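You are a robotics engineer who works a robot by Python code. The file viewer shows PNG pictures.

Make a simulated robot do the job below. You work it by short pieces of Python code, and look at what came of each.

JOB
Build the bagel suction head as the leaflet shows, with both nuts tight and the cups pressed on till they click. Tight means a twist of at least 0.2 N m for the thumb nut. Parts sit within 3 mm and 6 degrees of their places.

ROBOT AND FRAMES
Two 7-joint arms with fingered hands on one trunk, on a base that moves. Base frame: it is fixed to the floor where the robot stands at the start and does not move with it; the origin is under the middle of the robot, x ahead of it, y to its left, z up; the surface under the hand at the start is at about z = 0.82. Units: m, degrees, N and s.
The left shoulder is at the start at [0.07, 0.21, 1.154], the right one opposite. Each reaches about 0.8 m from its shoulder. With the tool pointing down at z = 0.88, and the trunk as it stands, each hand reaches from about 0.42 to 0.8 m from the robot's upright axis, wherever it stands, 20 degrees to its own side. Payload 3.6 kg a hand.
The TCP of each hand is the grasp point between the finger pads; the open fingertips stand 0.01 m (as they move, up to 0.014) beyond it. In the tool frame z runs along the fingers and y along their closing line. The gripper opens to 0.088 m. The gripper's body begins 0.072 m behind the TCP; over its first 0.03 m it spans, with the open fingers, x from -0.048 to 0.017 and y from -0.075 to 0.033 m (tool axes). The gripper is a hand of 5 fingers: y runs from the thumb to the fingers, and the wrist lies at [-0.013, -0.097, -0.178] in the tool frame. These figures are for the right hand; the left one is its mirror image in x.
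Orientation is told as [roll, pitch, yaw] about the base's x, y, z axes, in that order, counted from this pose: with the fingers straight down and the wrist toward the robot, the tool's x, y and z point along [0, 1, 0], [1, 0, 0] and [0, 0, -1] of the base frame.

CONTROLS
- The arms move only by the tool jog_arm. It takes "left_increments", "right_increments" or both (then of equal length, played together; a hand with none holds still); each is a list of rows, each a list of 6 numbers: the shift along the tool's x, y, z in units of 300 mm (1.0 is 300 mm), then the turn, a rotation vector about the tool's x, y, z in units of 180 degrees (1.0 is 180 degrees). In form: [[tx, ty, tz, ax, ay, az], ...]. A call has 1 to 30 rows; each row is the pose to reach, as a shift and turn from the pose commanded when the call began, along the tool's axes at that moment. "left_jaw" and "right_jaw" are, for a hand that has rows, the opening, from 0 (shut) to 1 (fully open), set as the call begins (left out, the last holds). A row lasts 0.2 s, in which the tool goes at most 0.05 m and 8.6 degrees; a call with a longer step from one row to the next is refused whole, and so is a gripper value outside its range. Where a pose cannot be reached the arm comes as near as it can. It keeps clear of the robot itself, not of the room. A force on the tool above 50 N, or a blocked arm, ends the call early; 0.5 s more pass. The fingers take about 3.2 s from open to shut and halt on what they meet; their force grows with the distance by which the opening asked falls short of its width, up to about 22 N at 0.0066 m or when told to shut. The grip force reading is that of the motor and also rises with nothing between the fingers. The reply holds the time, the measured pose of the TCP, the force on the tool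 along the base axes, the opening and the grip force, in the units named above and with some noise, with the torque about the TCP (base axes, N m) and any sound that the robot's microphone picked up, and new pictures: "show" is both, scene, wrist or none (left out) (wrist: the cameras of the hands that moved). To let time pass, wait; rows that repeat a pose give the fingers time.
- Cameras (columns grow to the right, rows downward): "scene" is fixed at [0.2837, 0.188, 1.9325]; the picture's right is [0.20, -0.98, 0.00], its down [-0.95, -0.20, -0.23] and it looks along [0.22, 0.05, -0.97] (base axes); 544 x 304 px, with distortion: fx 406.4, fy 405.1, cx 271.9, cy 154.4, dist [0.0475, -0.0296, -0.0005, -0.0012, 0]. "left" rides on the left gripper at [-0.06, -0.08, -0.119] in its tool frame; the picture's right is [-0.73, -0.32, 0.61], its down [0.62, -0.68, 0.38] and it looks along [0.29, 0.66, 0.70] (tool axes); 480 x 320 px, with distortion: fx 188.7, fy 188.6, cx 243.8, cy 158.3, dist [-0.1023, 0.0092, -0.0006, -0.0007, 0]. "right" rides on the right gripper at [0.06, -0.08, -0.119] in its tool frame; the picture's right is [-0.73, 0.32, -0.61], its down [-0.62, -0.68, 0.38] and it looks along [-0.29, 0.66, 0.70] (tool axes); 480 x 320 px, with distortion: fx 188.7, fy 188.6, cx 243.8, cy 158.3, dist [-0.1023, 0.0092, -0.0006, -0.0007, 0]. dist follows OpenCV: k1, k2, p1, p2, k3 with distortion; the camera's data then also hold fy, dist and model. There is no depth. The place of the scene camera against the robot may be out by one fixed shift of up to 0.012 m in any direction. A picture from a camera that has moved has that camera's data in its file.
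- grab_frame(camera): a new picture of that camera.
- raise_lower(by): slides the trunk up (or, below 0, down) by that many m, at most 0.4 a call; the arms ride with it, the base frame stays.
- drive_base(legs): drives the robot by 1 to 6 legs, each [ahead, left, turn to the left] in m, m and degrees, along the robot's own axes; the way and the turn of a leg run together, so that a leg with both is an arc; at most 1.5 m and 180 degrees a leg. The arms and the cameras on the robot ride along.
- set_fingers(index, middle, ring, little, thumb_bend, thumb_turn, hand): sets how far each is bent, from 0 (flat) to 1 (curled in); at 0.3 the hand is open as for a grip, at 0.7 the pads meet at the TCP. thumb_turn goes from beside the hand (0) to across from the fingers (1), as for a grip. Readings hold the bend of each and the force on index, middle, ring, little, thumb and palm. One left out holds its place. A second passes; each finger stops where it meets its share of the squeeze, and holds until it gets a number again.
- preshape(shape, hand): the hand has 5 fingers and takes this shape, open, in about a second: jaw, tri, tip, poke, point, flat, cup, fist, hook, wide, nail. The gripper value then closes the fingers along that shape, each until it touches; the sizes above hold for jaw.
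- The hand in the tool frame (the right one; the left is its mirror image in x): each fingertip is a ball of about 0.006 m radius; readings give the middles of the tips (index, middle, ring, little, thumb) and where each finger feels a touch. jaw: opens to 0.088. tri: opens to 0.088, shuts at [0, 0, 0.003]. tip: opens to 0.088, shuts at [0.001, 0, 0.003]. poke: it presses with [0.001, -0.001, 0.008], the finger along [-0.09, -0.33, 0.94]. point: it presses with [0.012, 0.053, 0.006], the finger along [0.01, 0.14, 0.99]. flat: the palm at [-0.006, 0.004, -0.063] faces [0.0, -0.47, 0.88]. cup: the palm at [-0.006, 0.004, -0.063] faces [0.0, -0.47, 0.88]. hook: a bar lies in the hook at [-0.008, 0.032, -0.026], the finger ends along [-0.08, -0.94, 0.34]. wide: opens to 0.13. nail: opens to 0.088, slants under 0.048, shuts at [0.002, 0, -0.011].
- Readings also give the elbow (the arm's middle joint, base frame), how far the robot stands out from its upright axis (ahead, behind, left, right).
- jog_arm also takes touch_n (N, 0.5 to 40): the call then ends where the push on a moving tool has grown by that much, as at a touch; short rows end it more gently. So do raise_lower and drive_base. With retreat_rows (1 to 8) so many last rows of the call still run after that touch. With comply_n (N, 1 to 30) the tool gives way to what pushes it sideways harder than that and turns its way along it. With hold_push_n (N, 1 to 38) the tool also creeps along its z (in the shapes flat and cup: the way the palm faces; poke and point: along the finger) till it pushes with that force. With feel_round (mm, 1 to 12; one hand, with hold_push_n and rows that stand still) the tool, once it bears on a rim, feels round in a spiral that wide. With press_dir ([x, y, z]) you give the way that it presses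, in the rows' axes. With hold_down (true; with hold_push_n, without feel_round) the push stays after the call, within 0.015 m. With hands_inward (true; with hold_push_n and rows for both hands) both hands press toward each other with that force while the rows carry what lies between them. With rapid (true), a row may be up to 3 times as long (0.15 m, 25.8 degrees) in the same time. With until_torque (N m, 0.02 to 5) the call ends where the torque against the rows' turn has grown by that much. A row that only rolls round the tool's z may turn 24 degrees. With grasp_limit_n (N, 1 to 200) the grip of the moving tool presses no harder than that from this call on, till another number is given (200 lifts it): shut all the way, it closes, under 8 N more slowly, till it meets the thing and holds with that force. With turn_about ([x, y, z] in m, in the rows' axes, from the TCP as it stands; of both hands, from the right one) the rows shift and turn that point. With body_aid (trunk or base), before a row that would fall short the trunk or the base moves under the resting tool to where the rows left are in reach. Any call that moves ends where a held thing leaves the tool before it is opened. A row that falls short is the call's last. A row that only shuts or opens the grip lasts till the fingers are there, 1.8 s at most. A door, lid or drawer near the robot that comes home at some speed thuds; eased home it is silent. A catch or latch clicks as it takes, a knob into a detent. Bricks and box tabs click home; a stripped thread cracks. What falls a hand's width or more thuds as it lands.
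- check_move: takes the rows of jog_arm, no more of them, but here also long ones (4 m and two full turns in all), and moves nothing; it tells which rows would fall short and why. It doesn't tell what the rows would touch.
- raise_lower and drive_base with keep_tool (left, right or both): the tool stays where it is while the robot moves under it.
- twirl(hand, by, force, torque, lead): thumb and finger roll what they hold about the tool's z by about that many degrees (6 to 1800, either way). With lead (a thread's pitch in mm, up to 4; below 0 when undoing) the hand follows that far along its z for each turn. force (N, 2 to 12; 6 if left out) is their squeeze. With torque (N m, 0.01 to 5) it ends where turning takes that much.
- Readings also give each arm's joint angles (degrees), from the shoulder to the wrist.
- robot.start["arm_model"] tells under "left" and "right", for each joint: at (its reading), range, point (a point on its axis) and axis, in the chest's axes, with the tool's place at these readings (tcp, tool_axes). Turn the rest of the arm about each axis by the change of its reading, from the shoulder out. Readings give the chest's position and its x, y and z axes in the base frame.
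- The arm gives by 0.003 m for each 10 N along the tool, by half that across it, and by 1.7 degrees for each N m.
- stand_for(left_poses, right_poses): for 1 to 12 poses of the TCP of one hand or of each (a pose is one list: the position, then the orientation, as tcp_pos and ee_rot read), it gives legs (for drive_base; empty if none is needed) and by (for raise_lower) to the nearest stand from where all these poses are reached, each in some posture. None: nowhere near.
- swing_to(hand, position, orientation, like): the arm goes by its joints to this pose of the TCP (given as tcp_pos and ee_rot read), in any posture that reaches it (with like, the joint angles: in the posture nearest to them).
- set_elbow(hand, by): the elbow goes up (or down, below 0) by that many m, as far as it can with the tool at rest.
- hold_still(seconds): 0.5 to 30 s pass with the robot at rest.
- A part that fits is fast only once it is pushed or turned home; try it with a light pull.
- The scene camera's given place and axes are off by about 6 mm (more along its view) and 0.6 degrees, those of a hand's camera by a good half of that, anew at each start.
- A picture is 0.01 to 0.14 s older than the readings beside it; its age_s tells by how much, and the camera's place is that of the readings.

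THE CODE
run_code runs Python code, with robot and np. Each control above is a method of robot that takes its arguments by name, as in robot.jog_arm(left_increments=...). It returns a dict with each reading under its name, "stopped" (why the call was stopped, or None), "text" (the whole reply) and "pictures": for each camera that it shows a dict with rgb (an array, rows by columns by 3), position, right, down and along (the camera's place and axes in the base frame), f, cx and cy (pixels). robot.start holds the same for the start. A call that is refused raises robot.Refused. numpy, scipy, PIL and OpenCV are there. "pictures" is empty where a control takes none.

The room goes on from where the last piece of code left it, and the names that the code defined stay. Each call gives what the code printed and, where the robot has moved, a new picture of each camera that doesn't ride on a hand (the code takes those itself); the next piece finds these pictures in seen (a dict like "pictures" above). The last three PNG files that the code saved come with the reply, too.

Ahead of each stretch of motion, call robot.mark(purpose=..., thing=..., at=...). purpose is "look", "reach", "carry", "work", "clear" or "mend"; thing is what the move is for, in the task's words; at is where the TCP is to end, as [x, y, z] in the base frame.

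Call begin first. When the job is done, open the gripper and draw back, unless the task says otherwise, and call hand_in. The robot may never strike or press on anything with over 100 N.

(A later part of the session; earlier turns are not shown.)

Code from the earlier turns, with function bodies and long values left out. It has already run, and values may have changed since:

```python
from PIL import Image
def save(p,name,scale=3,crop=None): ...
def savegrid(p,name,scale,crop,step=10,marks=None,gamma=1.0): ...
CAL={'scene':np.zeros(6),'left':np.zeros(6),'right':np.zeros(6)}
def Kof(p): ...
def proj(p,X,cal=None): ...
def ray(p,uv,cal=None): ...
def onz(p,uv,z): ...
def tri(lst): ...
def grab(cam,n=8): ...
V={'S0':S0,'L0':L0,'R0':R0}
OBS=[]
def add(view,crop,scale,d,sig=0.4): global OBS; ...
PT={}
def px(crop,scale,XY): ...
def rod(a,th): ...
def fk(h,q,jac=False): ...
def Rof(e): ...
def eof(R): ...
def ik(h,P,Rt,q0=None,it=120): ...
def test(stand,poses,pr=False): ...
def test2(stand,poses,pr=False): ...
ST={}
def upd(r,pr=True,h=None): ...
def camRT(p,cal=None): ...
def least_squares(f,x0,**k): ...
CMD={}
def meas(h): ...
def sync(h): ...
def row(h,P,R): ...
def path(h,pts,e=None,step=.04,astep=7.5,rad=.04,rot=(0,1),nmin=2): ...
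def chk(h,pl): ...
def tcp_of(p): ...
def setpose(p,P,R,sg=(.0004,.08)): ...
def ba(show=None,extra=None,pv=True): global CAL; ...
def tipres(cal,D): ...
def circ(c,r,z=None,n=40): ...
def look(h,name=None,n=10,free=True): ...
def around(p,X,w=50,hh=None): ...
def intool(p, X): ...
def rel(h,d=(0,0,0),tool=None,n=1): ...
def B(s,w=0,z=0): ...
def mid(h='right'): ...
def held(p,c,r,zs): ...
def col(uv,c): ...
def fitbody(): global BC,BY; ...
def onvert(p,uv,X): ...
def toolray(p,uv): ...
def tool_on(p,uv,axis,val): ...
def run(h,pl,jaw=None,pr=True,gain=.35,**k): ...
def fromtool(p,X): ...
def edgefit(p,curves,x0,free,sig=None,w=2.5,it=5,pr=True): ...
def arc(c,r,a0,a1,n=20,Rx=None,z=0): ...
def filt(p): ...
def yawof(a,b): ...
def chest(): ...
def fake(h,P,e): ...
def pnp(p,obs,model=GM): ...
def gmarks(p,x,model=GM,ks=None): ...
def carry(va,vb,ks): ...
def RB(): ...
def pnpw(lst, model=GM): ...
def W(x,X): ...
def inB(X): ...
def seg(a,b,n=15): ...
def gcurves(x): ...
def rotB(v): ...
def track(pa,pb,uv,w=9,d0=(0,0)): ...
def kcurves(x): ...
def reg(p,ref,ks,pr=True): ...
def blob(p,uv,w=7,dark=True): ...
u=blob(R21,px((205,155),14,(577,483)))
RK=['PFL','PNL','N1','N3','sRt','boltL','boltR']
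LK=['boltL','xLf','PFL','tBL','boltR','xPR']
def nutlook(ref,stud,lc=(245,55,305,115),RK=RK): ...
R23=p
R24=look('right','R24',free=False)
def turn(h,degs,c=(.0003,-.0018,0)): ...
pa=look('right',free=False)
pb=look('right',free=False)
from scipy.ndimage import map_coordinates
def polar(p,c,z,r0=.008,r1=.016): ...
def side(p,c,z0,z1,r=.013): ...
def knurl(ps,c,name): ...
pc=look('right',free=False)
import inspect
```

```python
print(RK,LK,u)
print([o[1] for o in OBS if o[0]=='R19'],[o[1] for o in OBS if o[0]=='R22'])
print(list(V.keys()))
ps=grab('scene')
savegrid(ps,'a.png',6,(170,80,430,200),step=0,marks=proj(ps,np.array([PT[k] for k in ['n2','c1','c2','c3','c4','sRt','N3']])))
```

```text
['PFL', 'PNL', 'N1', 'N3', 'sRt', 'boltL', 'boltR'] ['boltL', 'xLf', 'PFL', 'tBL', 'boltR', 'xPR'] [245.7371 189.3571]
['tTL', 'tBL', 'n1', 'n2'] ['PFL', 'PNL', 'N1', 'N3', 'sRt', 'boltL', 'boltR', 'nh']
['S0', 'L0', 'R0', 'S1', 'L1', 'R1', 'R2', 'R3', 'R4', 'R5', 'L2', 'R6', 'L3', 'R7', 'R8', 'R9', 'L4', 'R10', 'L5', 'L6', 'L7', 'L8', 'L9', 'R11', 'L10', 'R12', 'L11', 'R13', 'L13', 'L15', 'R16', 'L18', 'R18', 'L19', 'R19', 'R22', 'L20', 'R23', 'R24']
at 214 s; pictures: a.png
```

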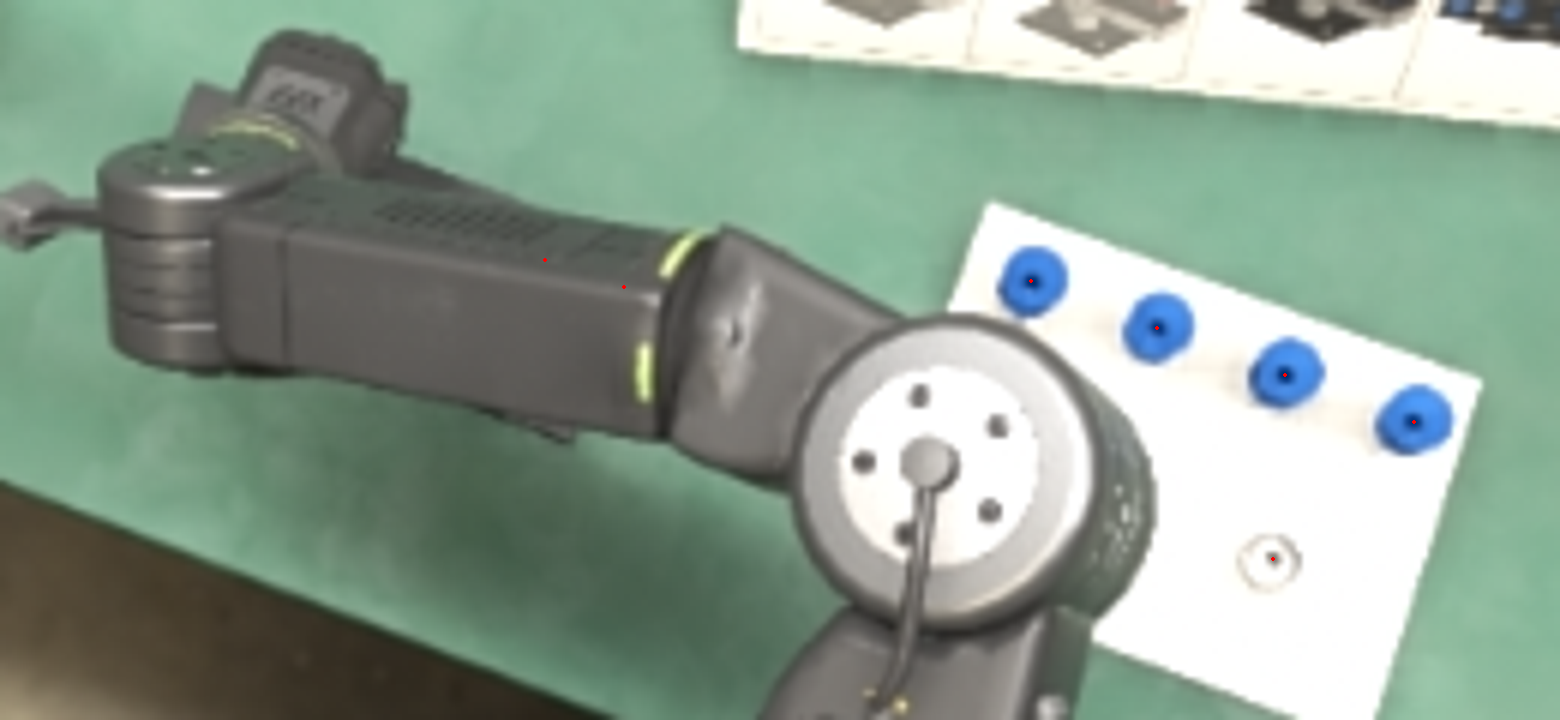

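```python
print({k:(v if np.size(v)<10 else '..') for k,v in V['R19'].items() if k not in('rgb','rgbf')})
print({k:v for k,v in ST.items() if k.startswith('right')})
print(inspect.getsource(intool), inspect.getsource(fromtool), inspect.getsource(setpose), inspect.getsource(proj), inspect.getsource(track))
```

```text
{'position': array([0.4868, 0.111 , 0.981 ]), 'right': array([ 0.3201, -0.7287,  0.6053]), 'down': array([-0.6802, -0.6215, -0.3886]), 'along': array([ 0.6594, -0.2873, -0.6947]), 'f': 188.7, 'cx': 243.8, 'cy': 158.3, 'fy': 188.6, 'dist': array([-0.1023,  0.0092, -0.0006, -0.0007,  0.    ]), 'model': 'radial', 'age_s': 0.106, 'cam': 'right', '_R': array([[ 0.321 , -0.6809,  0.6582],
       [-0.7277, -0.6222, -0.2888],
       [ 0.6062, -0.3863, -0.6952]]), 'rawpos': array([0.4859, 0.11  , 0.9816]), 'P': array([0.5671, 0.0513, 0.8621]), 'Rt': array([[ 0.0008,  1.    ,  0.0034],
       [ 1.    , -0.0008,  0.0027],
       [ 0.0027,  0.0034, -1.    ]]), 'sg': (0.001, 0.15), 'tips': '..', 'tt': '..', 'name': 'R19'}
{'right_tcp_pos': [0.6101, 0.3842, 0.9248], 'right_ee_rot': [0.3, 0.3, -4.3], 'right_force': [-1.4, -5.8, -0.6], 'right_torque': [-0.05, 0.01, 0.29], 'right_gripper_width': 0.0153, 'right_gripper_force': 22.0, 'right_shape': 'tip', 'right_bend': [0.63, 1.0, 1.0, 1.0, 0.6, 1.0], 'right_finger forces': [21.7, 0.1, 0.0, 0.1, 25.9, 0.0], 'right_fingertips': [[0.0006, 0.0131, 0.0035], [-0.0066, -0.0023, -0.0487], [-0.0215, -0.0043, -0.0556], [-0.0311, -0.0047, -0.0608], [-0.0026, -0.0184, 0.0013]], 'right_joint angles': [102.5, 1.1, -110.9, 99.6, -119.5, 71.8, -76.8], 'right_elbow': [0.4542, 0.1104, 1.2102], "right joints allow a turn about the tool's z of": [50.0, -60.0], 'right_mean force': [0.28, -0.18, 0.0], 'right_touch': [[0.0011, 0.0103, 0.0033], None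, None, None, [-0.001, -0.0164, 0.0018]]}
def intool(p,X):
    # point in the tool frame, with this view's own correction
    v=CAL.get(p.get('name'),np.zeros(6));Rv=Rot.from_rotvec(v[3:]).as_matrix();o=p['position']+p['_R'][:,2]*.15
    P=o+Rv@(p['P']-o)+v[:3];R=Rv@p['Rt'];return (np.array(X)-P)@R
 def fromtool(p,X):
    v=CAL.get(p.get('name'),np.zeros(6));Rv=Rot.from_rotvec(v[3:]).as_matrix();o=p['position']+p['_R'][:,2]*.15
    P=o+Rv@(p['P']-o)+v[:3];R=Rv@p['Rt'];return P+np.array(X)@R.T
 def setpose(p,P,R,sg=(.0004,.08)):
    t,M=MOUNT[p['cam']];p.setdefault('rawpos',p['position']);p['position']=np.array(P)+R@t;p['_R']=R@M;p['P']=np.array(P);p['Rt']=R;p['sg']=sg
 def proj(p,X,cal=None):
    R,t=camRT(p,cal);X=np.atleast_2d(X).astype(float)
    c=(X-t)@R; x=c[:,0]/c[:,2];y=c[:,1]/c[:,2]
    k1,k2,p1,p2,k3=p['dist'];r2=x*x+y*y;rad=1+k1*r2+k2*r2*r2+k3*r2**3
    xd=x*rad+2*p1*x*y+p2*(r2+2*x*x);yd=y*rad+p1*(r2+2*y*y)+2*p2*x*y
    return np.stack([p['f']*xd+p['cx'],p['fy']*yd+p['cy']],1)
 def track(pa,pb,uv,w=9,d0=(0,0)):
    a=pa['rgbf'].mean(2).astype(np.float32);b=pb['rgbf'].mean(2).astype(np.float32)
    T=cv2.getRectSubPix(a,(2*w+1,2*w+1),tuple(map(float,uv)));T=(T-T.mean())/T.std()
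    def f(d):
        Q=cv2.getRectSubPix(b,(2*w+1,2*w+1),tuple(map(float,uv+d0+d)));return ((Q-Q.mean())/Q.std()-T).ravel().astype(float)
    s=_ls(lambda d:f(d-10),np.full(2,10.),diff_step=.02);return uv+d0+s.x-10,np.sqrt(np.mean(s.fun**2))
at 214 s; pictures: none, as the robot has not moved
```

```python
robot.mark(purpose='clear',thing='left thumb nut',at=[0.610,0.3865,0.96])
r=run('right',rel('right',n=3),jaw=.042/.088)
hov=np.array([0.5423,-0.0653,0.862])
pl=path('right',[[0.610,0.3865,0.975],[0.5423,-0.0653,0.935],hov],e=[0,0,0],rad=.03)
chk('right',pl)
```

```text
t 215.8 stopped: None | right joints allow a turn about the tool's z of: [50.0, -60.0]
  right [0.6095, 0.385, 0.9238] [0.2, 0.4, -4.3] F [0.0, 0.2, 0.0] T [0.02, -0.02, 0.0] w 0.0419 gf 0.1 ff [0.0, 0.1, 0.0, 0.0, 0.1, 0.0] q [102.5, 1.2, -110.9, 99.6, -119.4, 71.8, -76.9]
   err mm [-0.6 -1.5 -0.7] deg [0.23 0.38 0.7 ]
   meanF [-0.14, -1.33, -0.06]
19 rows: every row is in reach
right fingertips at the last pose, as now bent (base frame): [[0.569, -0.064, 0.857], [0.539, -0.071, 0.9], [0.536, -0.086, 0.906], [0.535, -0.095, 0.912], [0.514, -0.064, 0.857]]
at 216 s; pictures: scene
```

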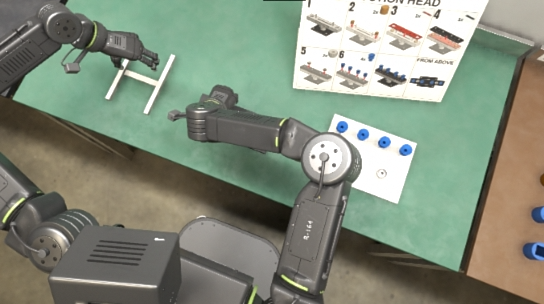

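```python
robot.mark(purpose='reach',thing='second thumb nut',at=[0.5423,-0.0653,0.840])
r=run('right',pl+[pl[-1]]*2)
p=look('right','R25');q=look('left','L21')
print(intool(p,PT['n2']))
u2=proj(p,PT['n2'])[0];ub=blob(p,u2,w=5);print(u2,ub)
savegrid(p,'a.png',3,(0,0,480,320),step=0,marks=proj(p,np.array([PT[k] for k in ['n2','c1','c2','c3','c4','tTL','tBL','tTR','tBR']])))
savegrid(q,'b.png',9,(215,0,335,140),step=0,gamma=.8)
```

```text
t 221.3 stopped: None | right joints allow a turn about the tool's z of: [110.0, -10.0]
  right [0.543, -0.0638, 0.8604] [0.2, -0.1, 0.1] F [0.5, 0.7, 0.2] T [0.01, -0.02, 0.01] w 0.0419 gf 0.1 ff [0.0, 0.0, 0.1, 0.0, 0.0, 0.0] q [99.8, 79.0, -122.5, 113.1, -123.2, 36.5, -138.1]
   err mm [ 0.7  1.5 -1.6] deg [ 0.2 -0.1  0.1]
   meanF [0.02, 0.17, -0.26]
[-0.0009  0.0002  0.0172]
[232.6611 195.7564] [233.1914 195.9284]
at 221 s; pictures: scene, a.png, b.png
```

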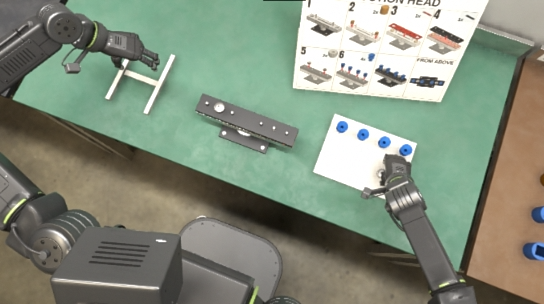

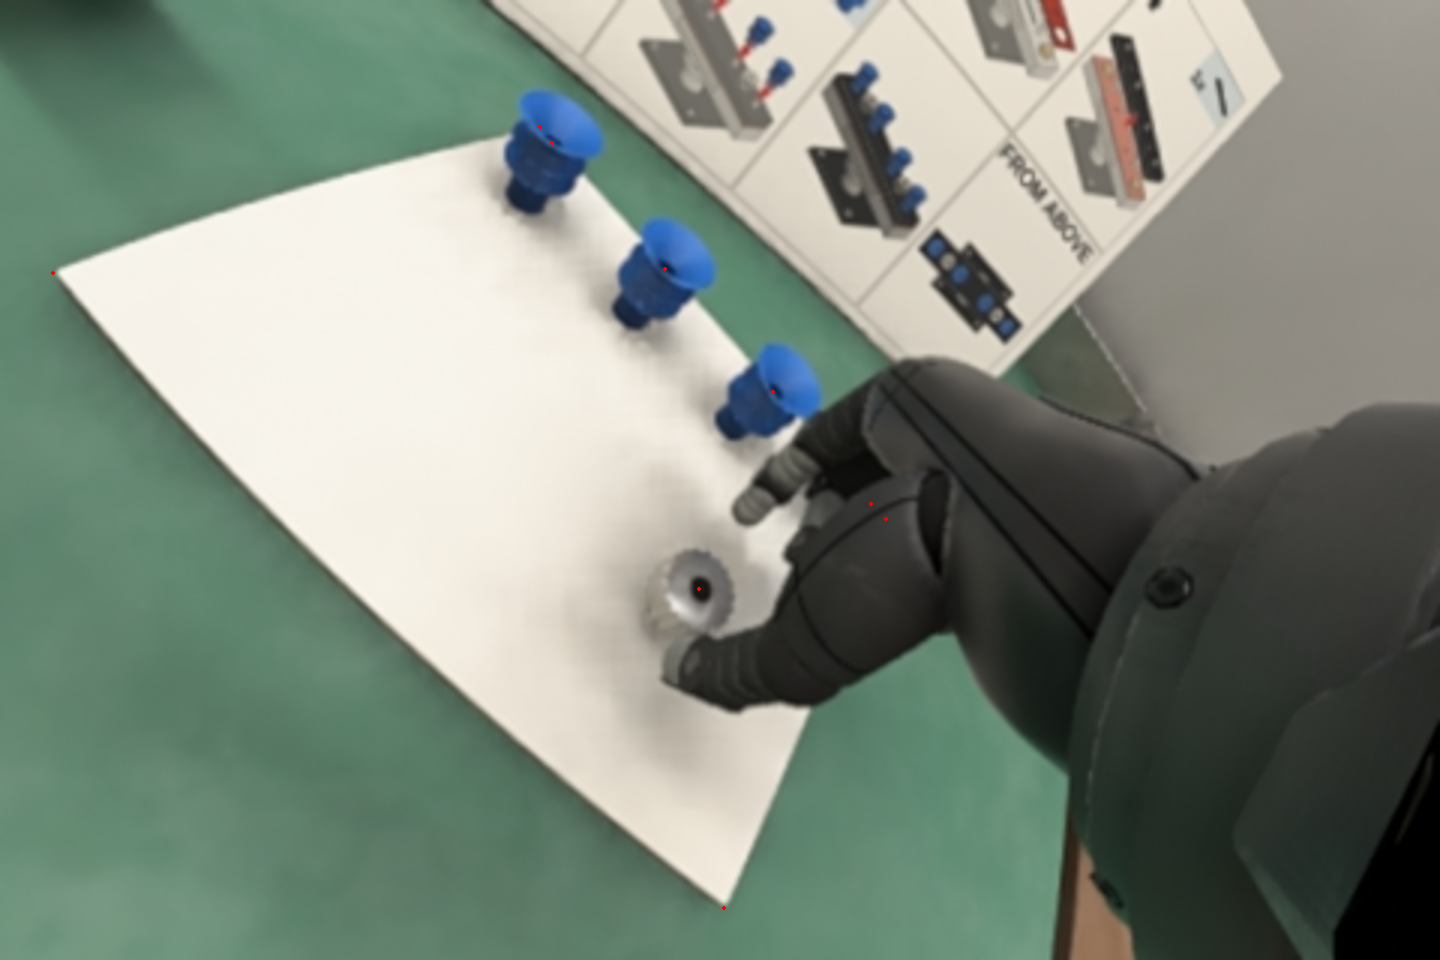

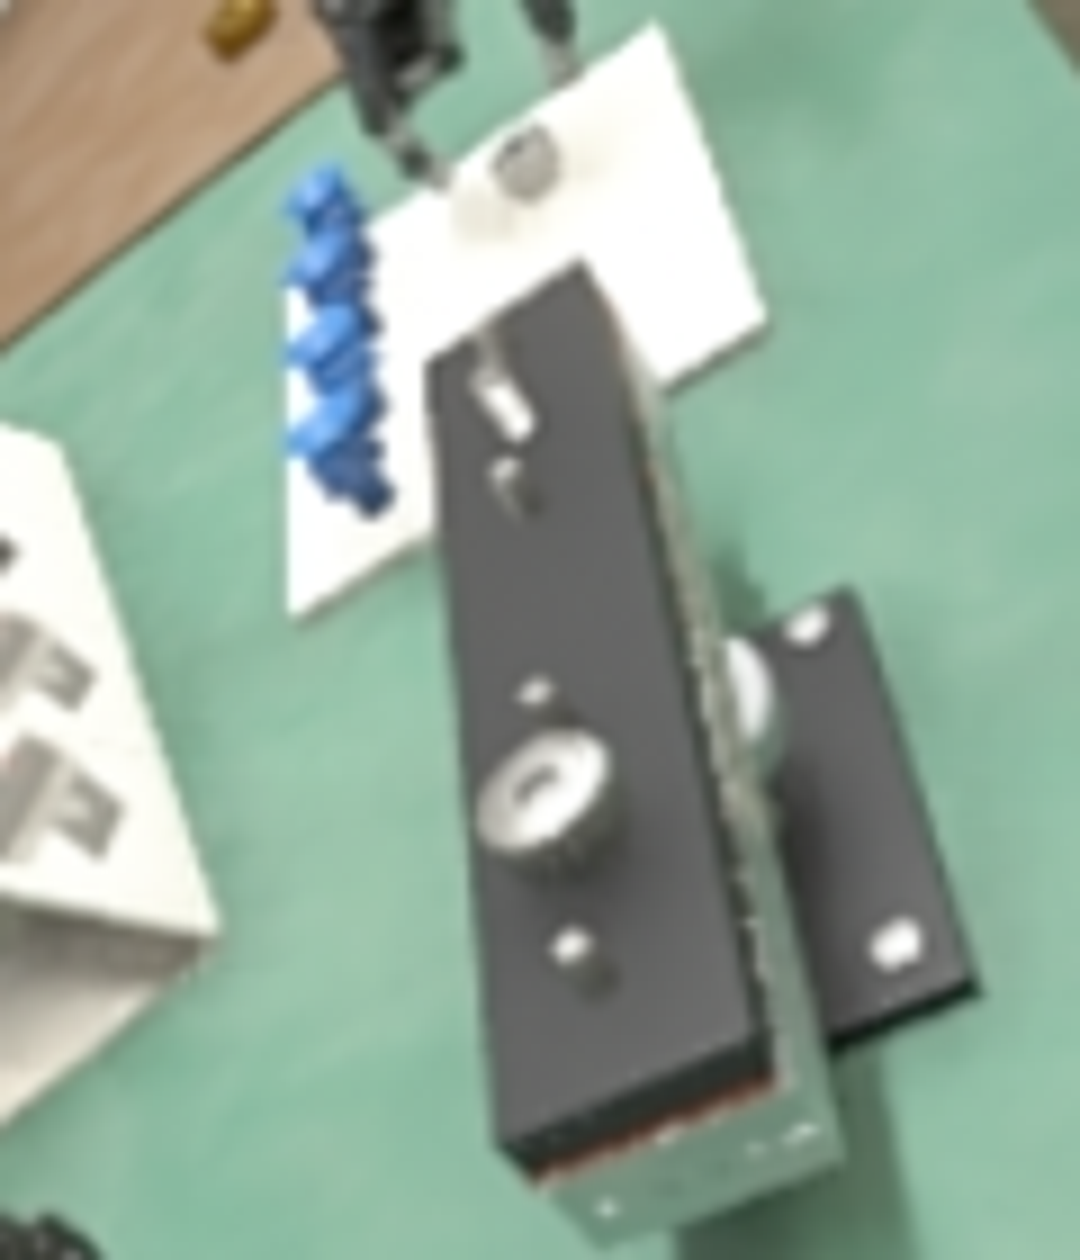

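```python
V['R25']['sg']=(.001,.15)
add('R25',(0,0,480,320),3,{'tBL':(53,271),'tBR':(726,906),'n2':tuple((ub+.5)*3),'c1':(554,141),'c2':(668,268),'c3':(776,390)},.5)
ba(show=['n2','c1','c2','c3','sRt'],pv=False)
print(CAL['R25'],intool(p,PT['n2']))
zt=intool(p,PT['n2'])[2];print(tool_on(p,[ub],2,zt))
```

```text
c1 [0.6454 0.063  0.8537] sd [0.6 0.4 0.8] S0[-0.1 -0. ] L0[-0.2  0. ] R0[ 0.1 -0. ] R7[ 0.2 -0.1] R10[-0.  -0.2] L9[0.2 0.3] R11[-0.  -0.1] R12[-0.  -0.1] R13[-0.  -0.1] L15[ 0.2 -0.1] R16[-0.  -0.1] R25[-0.2  0.1]
c2 [0.6353 0.0037 0.8537] sd [0.6 0.5 0.8] S0[0.  0.1] L0[0.2 0.1] R0[ 0.1 -0.1] R1[-0.  -0.1] R7[-0.1  0.1] R10[ 0. -0.] R11[ 0.1 -0. ] R12[ 0.2 -0. ] R13[ 0.2 -0. ] R16[0.2 0. ] R25[-0.3 -0.1]
c3 [ 0.6254 -0.0556  0.8537] sd [0.7 0.6 0.8] S0[-0.1 -0.1] L0[ 0. -0.] R0[ 0.1 -0. ] R1[ 0.1 -0. ] R25[-0.2  0.2]
n2 [ 0.543  -0.0653  0.8435] sd [0.6 0.6 0.8] S0[-0.   0.2] L0[ 0.2 -0.1] R0[-0.2  0.1] R1[-0.  0.] R2[0.  0.1] R7[-0.1 -0. ] R19[-0.  -0.1] R25[ 0.2 -0.2]
sRt [0.5838 0.2397 0.9252] sd [0.5 0.4 0.7] R1[-0.  -0.3] R8[0.3 0.3] R9[ 0.1 -0.2] R10[ 0.3 -0.2] L11[-0.1  0.2] R22[-0.3  0.2]
scene [ 1.6 -2.2 17.9] [-0.22  0.26 -0.16] sd [2.9 4.  1.3] [0.21 0.14 0.06]
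left [-0.3 -4.  -2.7] [ 0.12 -0.06 -0.76] sd [0.5 0.5 0.7] [0.08 0.09 0.07]
right [-2.3  0.7 -5.2] [-0.26  0.01  0.25] sd [0.5 0.4 0.7] [0.08 0.08 0.06]
[-0.0001  0.0003 -0.0008 -0.0009  0.001  -0.0001] [-0.0013  0.0002  0.0164]
[-0.0011 -0.0001  0.0164]
at 221 s; pictures: none, as the robot has not moved
```

```python
P0,R0=CMD['right']
tgt=P0+R0@np.array([-0.0014,0.0002,0.0195])
pl=path('right',[tgt],nmin=3)
r=run('right',pl+[pl[-1]])
p=look('right');ub=blob(p,(245,190));print(ub,tool_on(p,[ub],2,-.0034),intool(p,PT['n2']))
savegrid(p,'a.png',10,(195,140,295,240),step=0,gamma=.8)
```

```text
t 222.3 stopped: None | right joints allow a turn about the tool's z of: [120.0, -10.0]
  right [0.5419, -0.0648, 0.8407] [0.2, 0.0, 0.1] F [0.2, 0.7, 0.1] T [0.01, -0.02, 0.02] w 0.0419 gf 0.1 ff [0.1, 0.0, 0.0, 0.0, 0.1, 0.0] q [96.7, 77.7, -123.0, 111.4, -126.6, 33.8, -135.3]
   err mm [-0.8  1.4 -1.2] deg [0.2 0.  0.1]
[245.473  189.5882] [ 0.0002 -0.0004 -0.0034] [ 0.0001  0.0007 -0.0026]
at 222 s; pictures: scene, a.png
```

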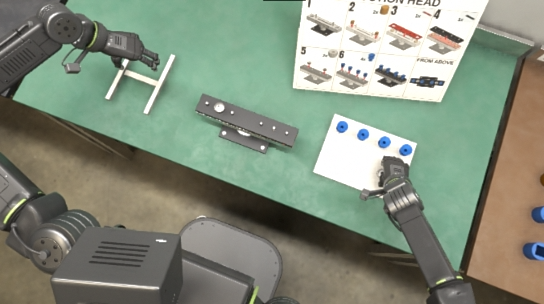

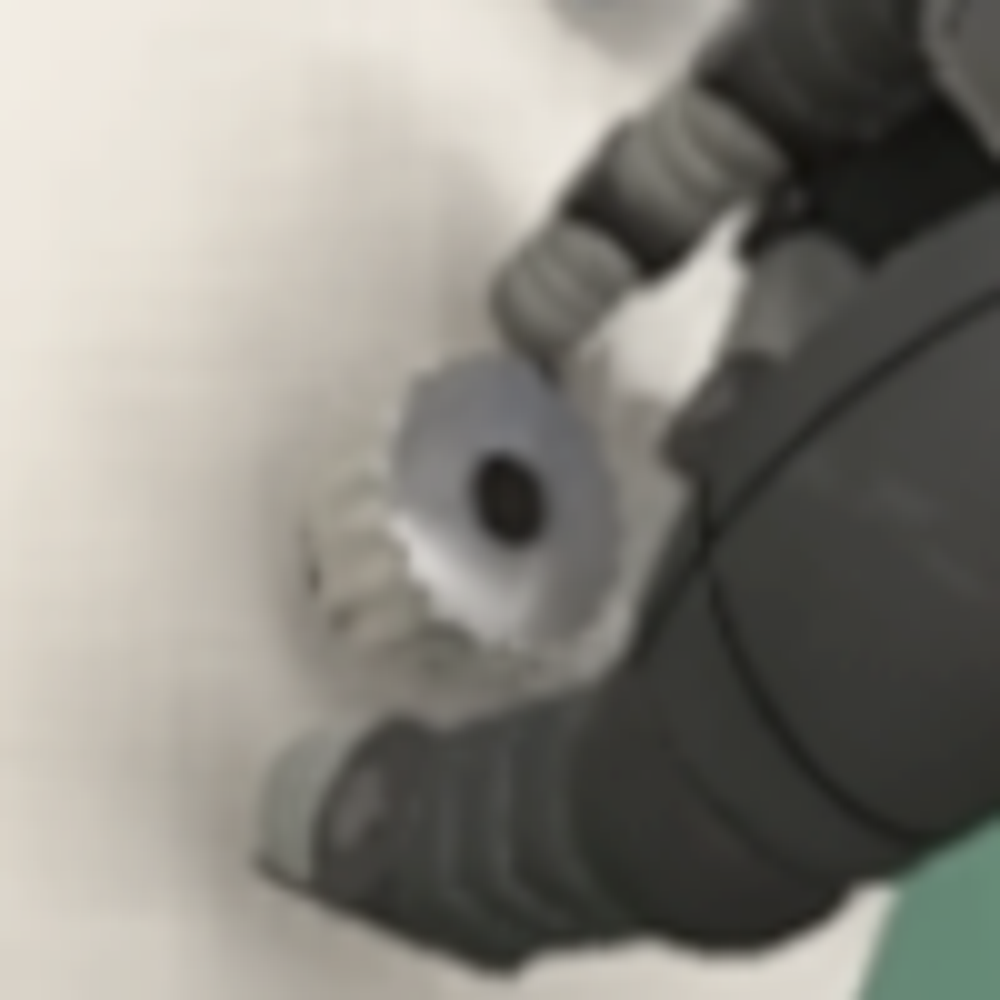

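```python
r=run('right',rel('right',n=5),jaw=.010/.088,grasp_limit_n=10)
p=look('right',free=False);u=blob(p,(245.5,189.5));print(u,tool_on(p,[u],2,-.004))
savegrid(p,'a.png',10,(195,140,295,240),step=0,gamma=.8)
```

```text
t 224.0 stopped: None | right joints allow a turn about the tool's z of: [120.0, -10.0]
  right [0.542, -0.0647, 0.8406] [0.2, -0.1, 0.1] F [0.3, 0.0, 0.1] T [-0.02, -0.02, -0.01] w 0.0219 gf 10.2 ff [9.4, 0.1, 0.0, 0.1, 9.3, 0.0] q [96.7, 77.7, -122.9, 111.4, -126.7, 33.8, -135.2]
   err mm [-0.4  1.  -0.9] deg [ 0.2 -0.1  0.1]
   touch [[0.0007, 0.0129, 0.0031], None, None, None, [0.0004, -0.0149, 0.0008]]
   meanF [-0.03, -0.12, 0.32]
[245.606  189.6679] [ 0.0003 -0.0008 -0.004 ]
at 224 s; pictures: scene, a.png
```

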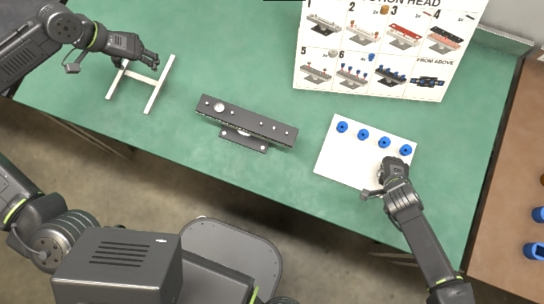

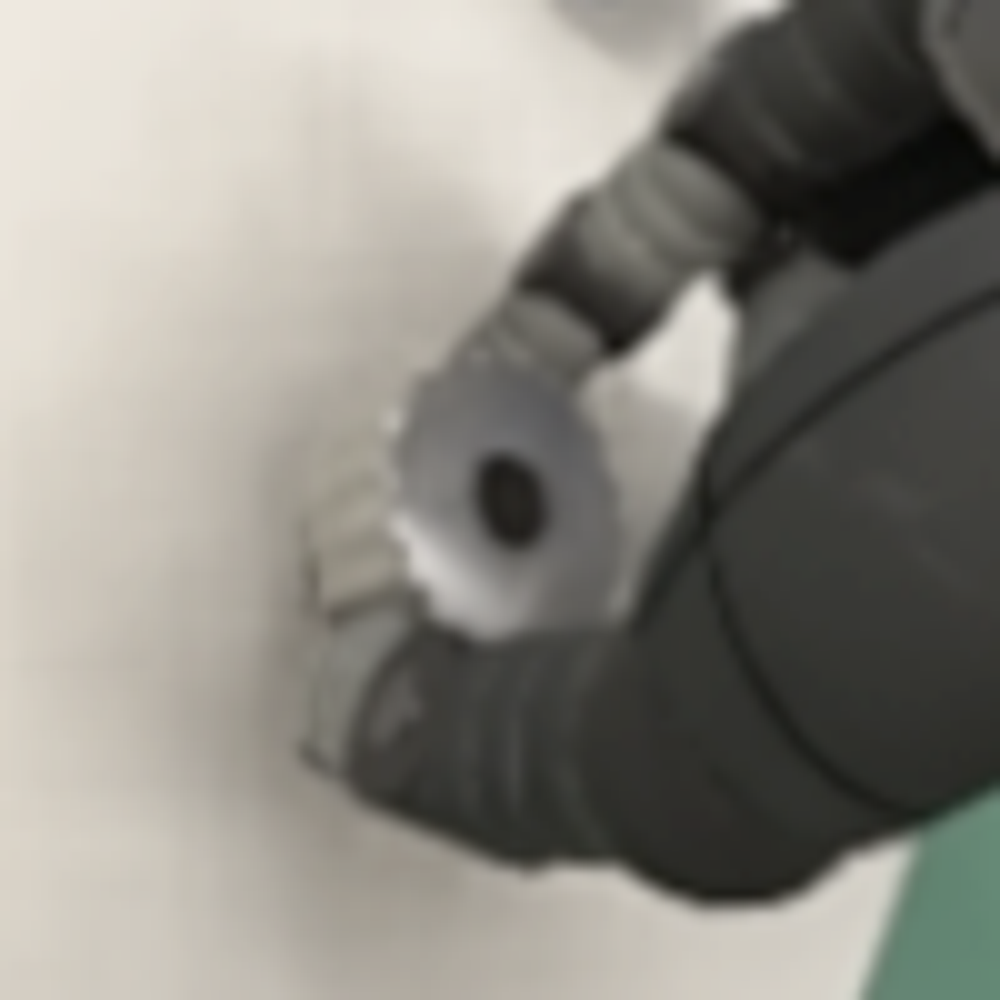

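```python
Rn=Rof([0,0,20]);S=PT['sRt']
hov=S+[0,0,.019]-Rn@np.array([.0003,-.0008,0])
pl=path('right',[[0.5422,-0.0653,0.93],[hov[0],hov[1],0.972],hov],e=[0,0,20],rad=.045,rot=(.3,.95))
chk('right',pl)
robot.mark(purpose='carry',thing='second thumb nut',at=[round(float(hov[0]),4),round(float(hov[1]),4),0.928])
r=run('right',pl+[pl[-1]]*2)
p=look('right','R26');q=look('left','L22')
u=blob(p,(245.5,189.5));print(u,intool(p,S))
ks=['PFL','PNL','N1','N3','sRt','boltL','boltR','xLf','tTL','tBL','c1','c2','bNR','bFR']
savegrid(p,'a.png',3,(0,0,480,320),step=0,marks=proj(p,np.array([PT[k] for k in ks])),gamma=.8)
ax=[S+[0,0,z] for z in(0,.005,.01,.015,.019,.023)]
savegrid(q,'b.png',16,(235,0,305,70),step=0,marks=proj(q,ax),gamma=.8)
```

```text
14 rows: every row is in reach
right fingertips at the last pose, as now bent (base frame): [[0.598, 0.245, 0.942], [0.584, 0.231, 0.992], [0.586, 0.218, 0.998], [0.588, 0.208, 1.003], [0.567, 0.232, 0.943]]
t 228.1 stopped: None | right joints allow a turn about the tool's z of: [130.0, -30.0]
  right [0.5842, 0.2386, 0.9443] [-0.1, -0.1, 20.0] F [0.0, 1.0, -1.3] T [0.0, -0.01, 0.0] w 0.0215 gf 9.5 ff [9.6, 0.0, 0.0, 0.0, 9.5, 0.1] q [101.9, 37.6, -109.2, 121.0, -123.3, 55.5, -112.7]
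   err mm [-0.5 -1.1  0.1] deg [-0.06 -0.13 -0.  ]
   touch [[0.0016, 0.0117, 0.0024], None, None, None, [0.001, -0.0148, 0.0021]]
   meanF [0.24, 0.18, -0.93]
[245.5005 189.3982] [ 0.0009 -0.0001  0.019 ]
at 228 s; pictures: scene, a.png, b.png
```

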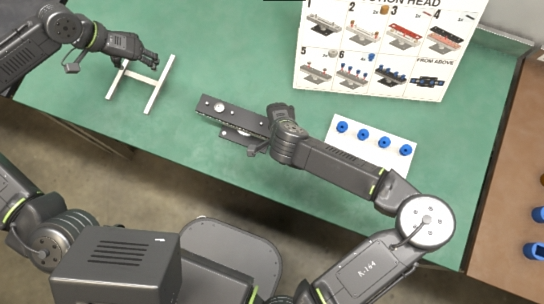

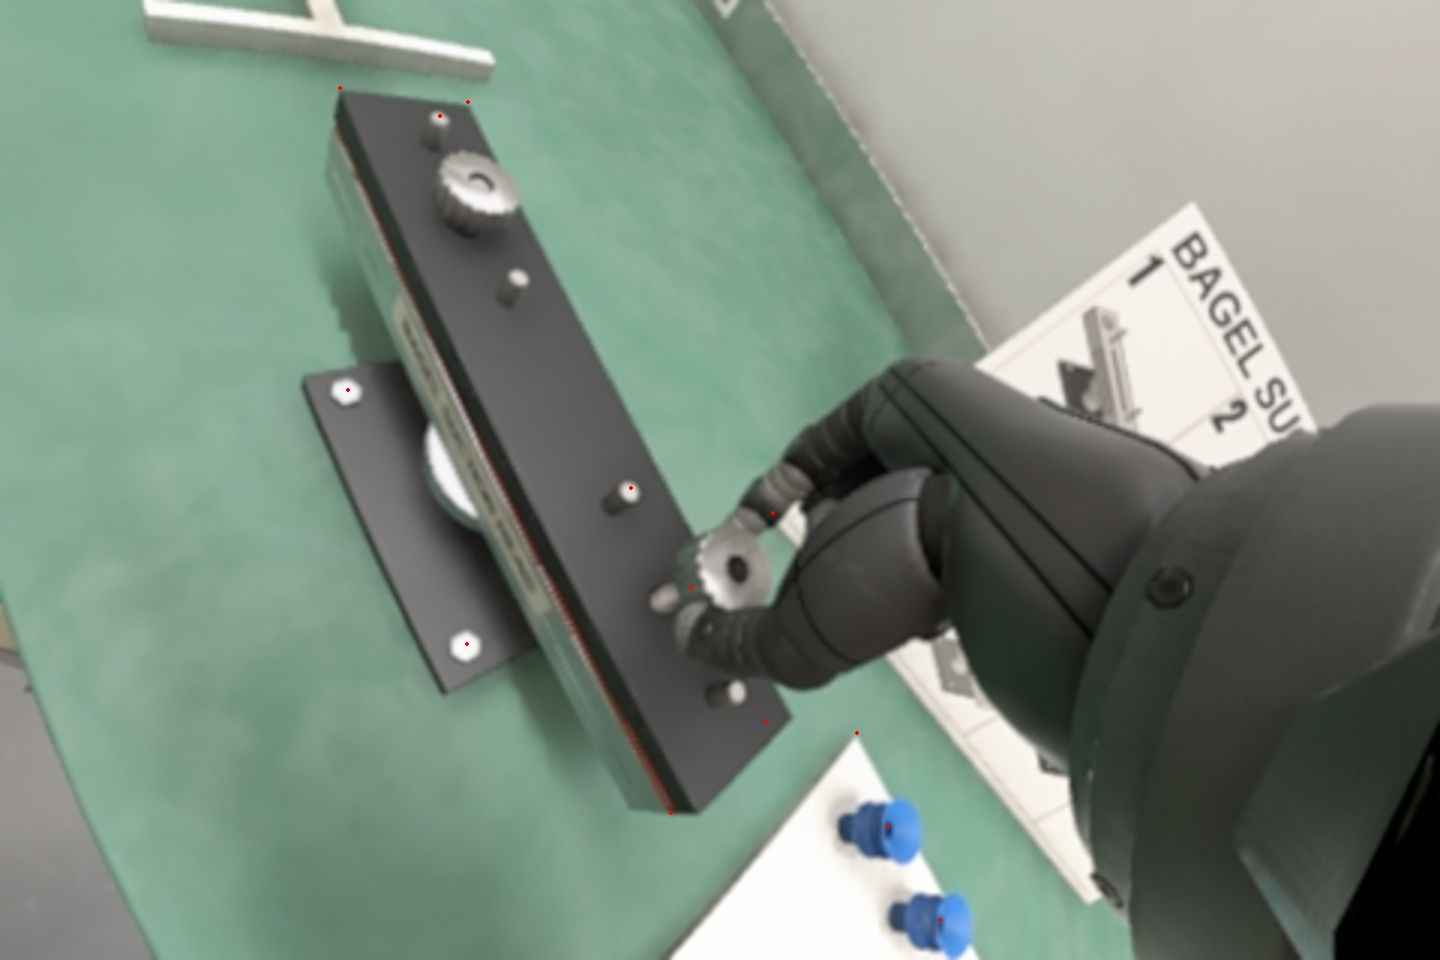

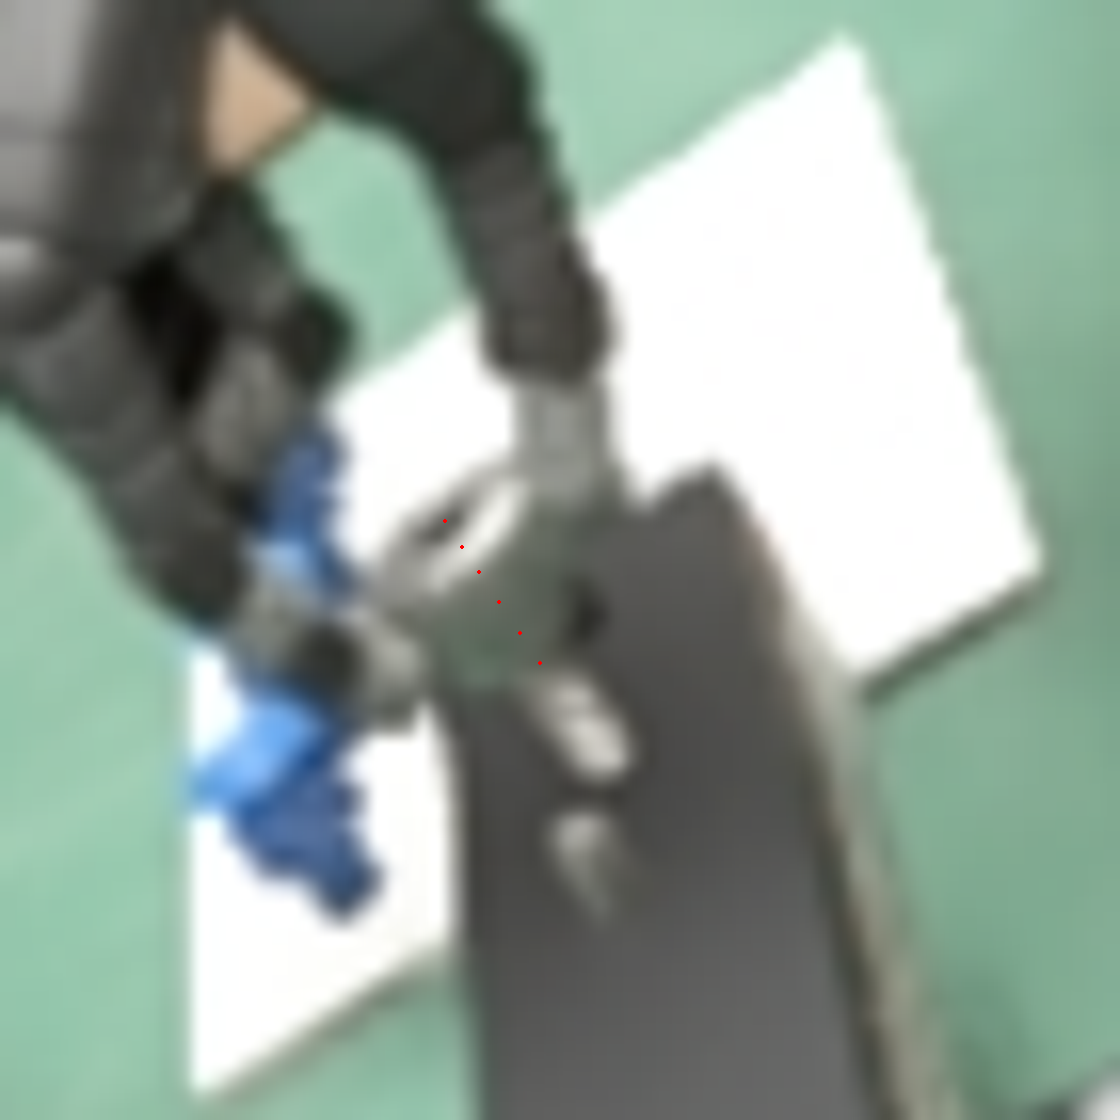

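```python
savegrid(p,'a.png',10,(95,15,195,145),step=0,gamma=.7)
savegrid(p,'b.png',10,(140,150,310,290),step=0,gamma=.7)
savegrid(V['L21'],'c.png',12,(250,20,330,135),step=0,gamma=.8)
```

```text
at 228 s; pictures: a.png, b.png, c.png
```

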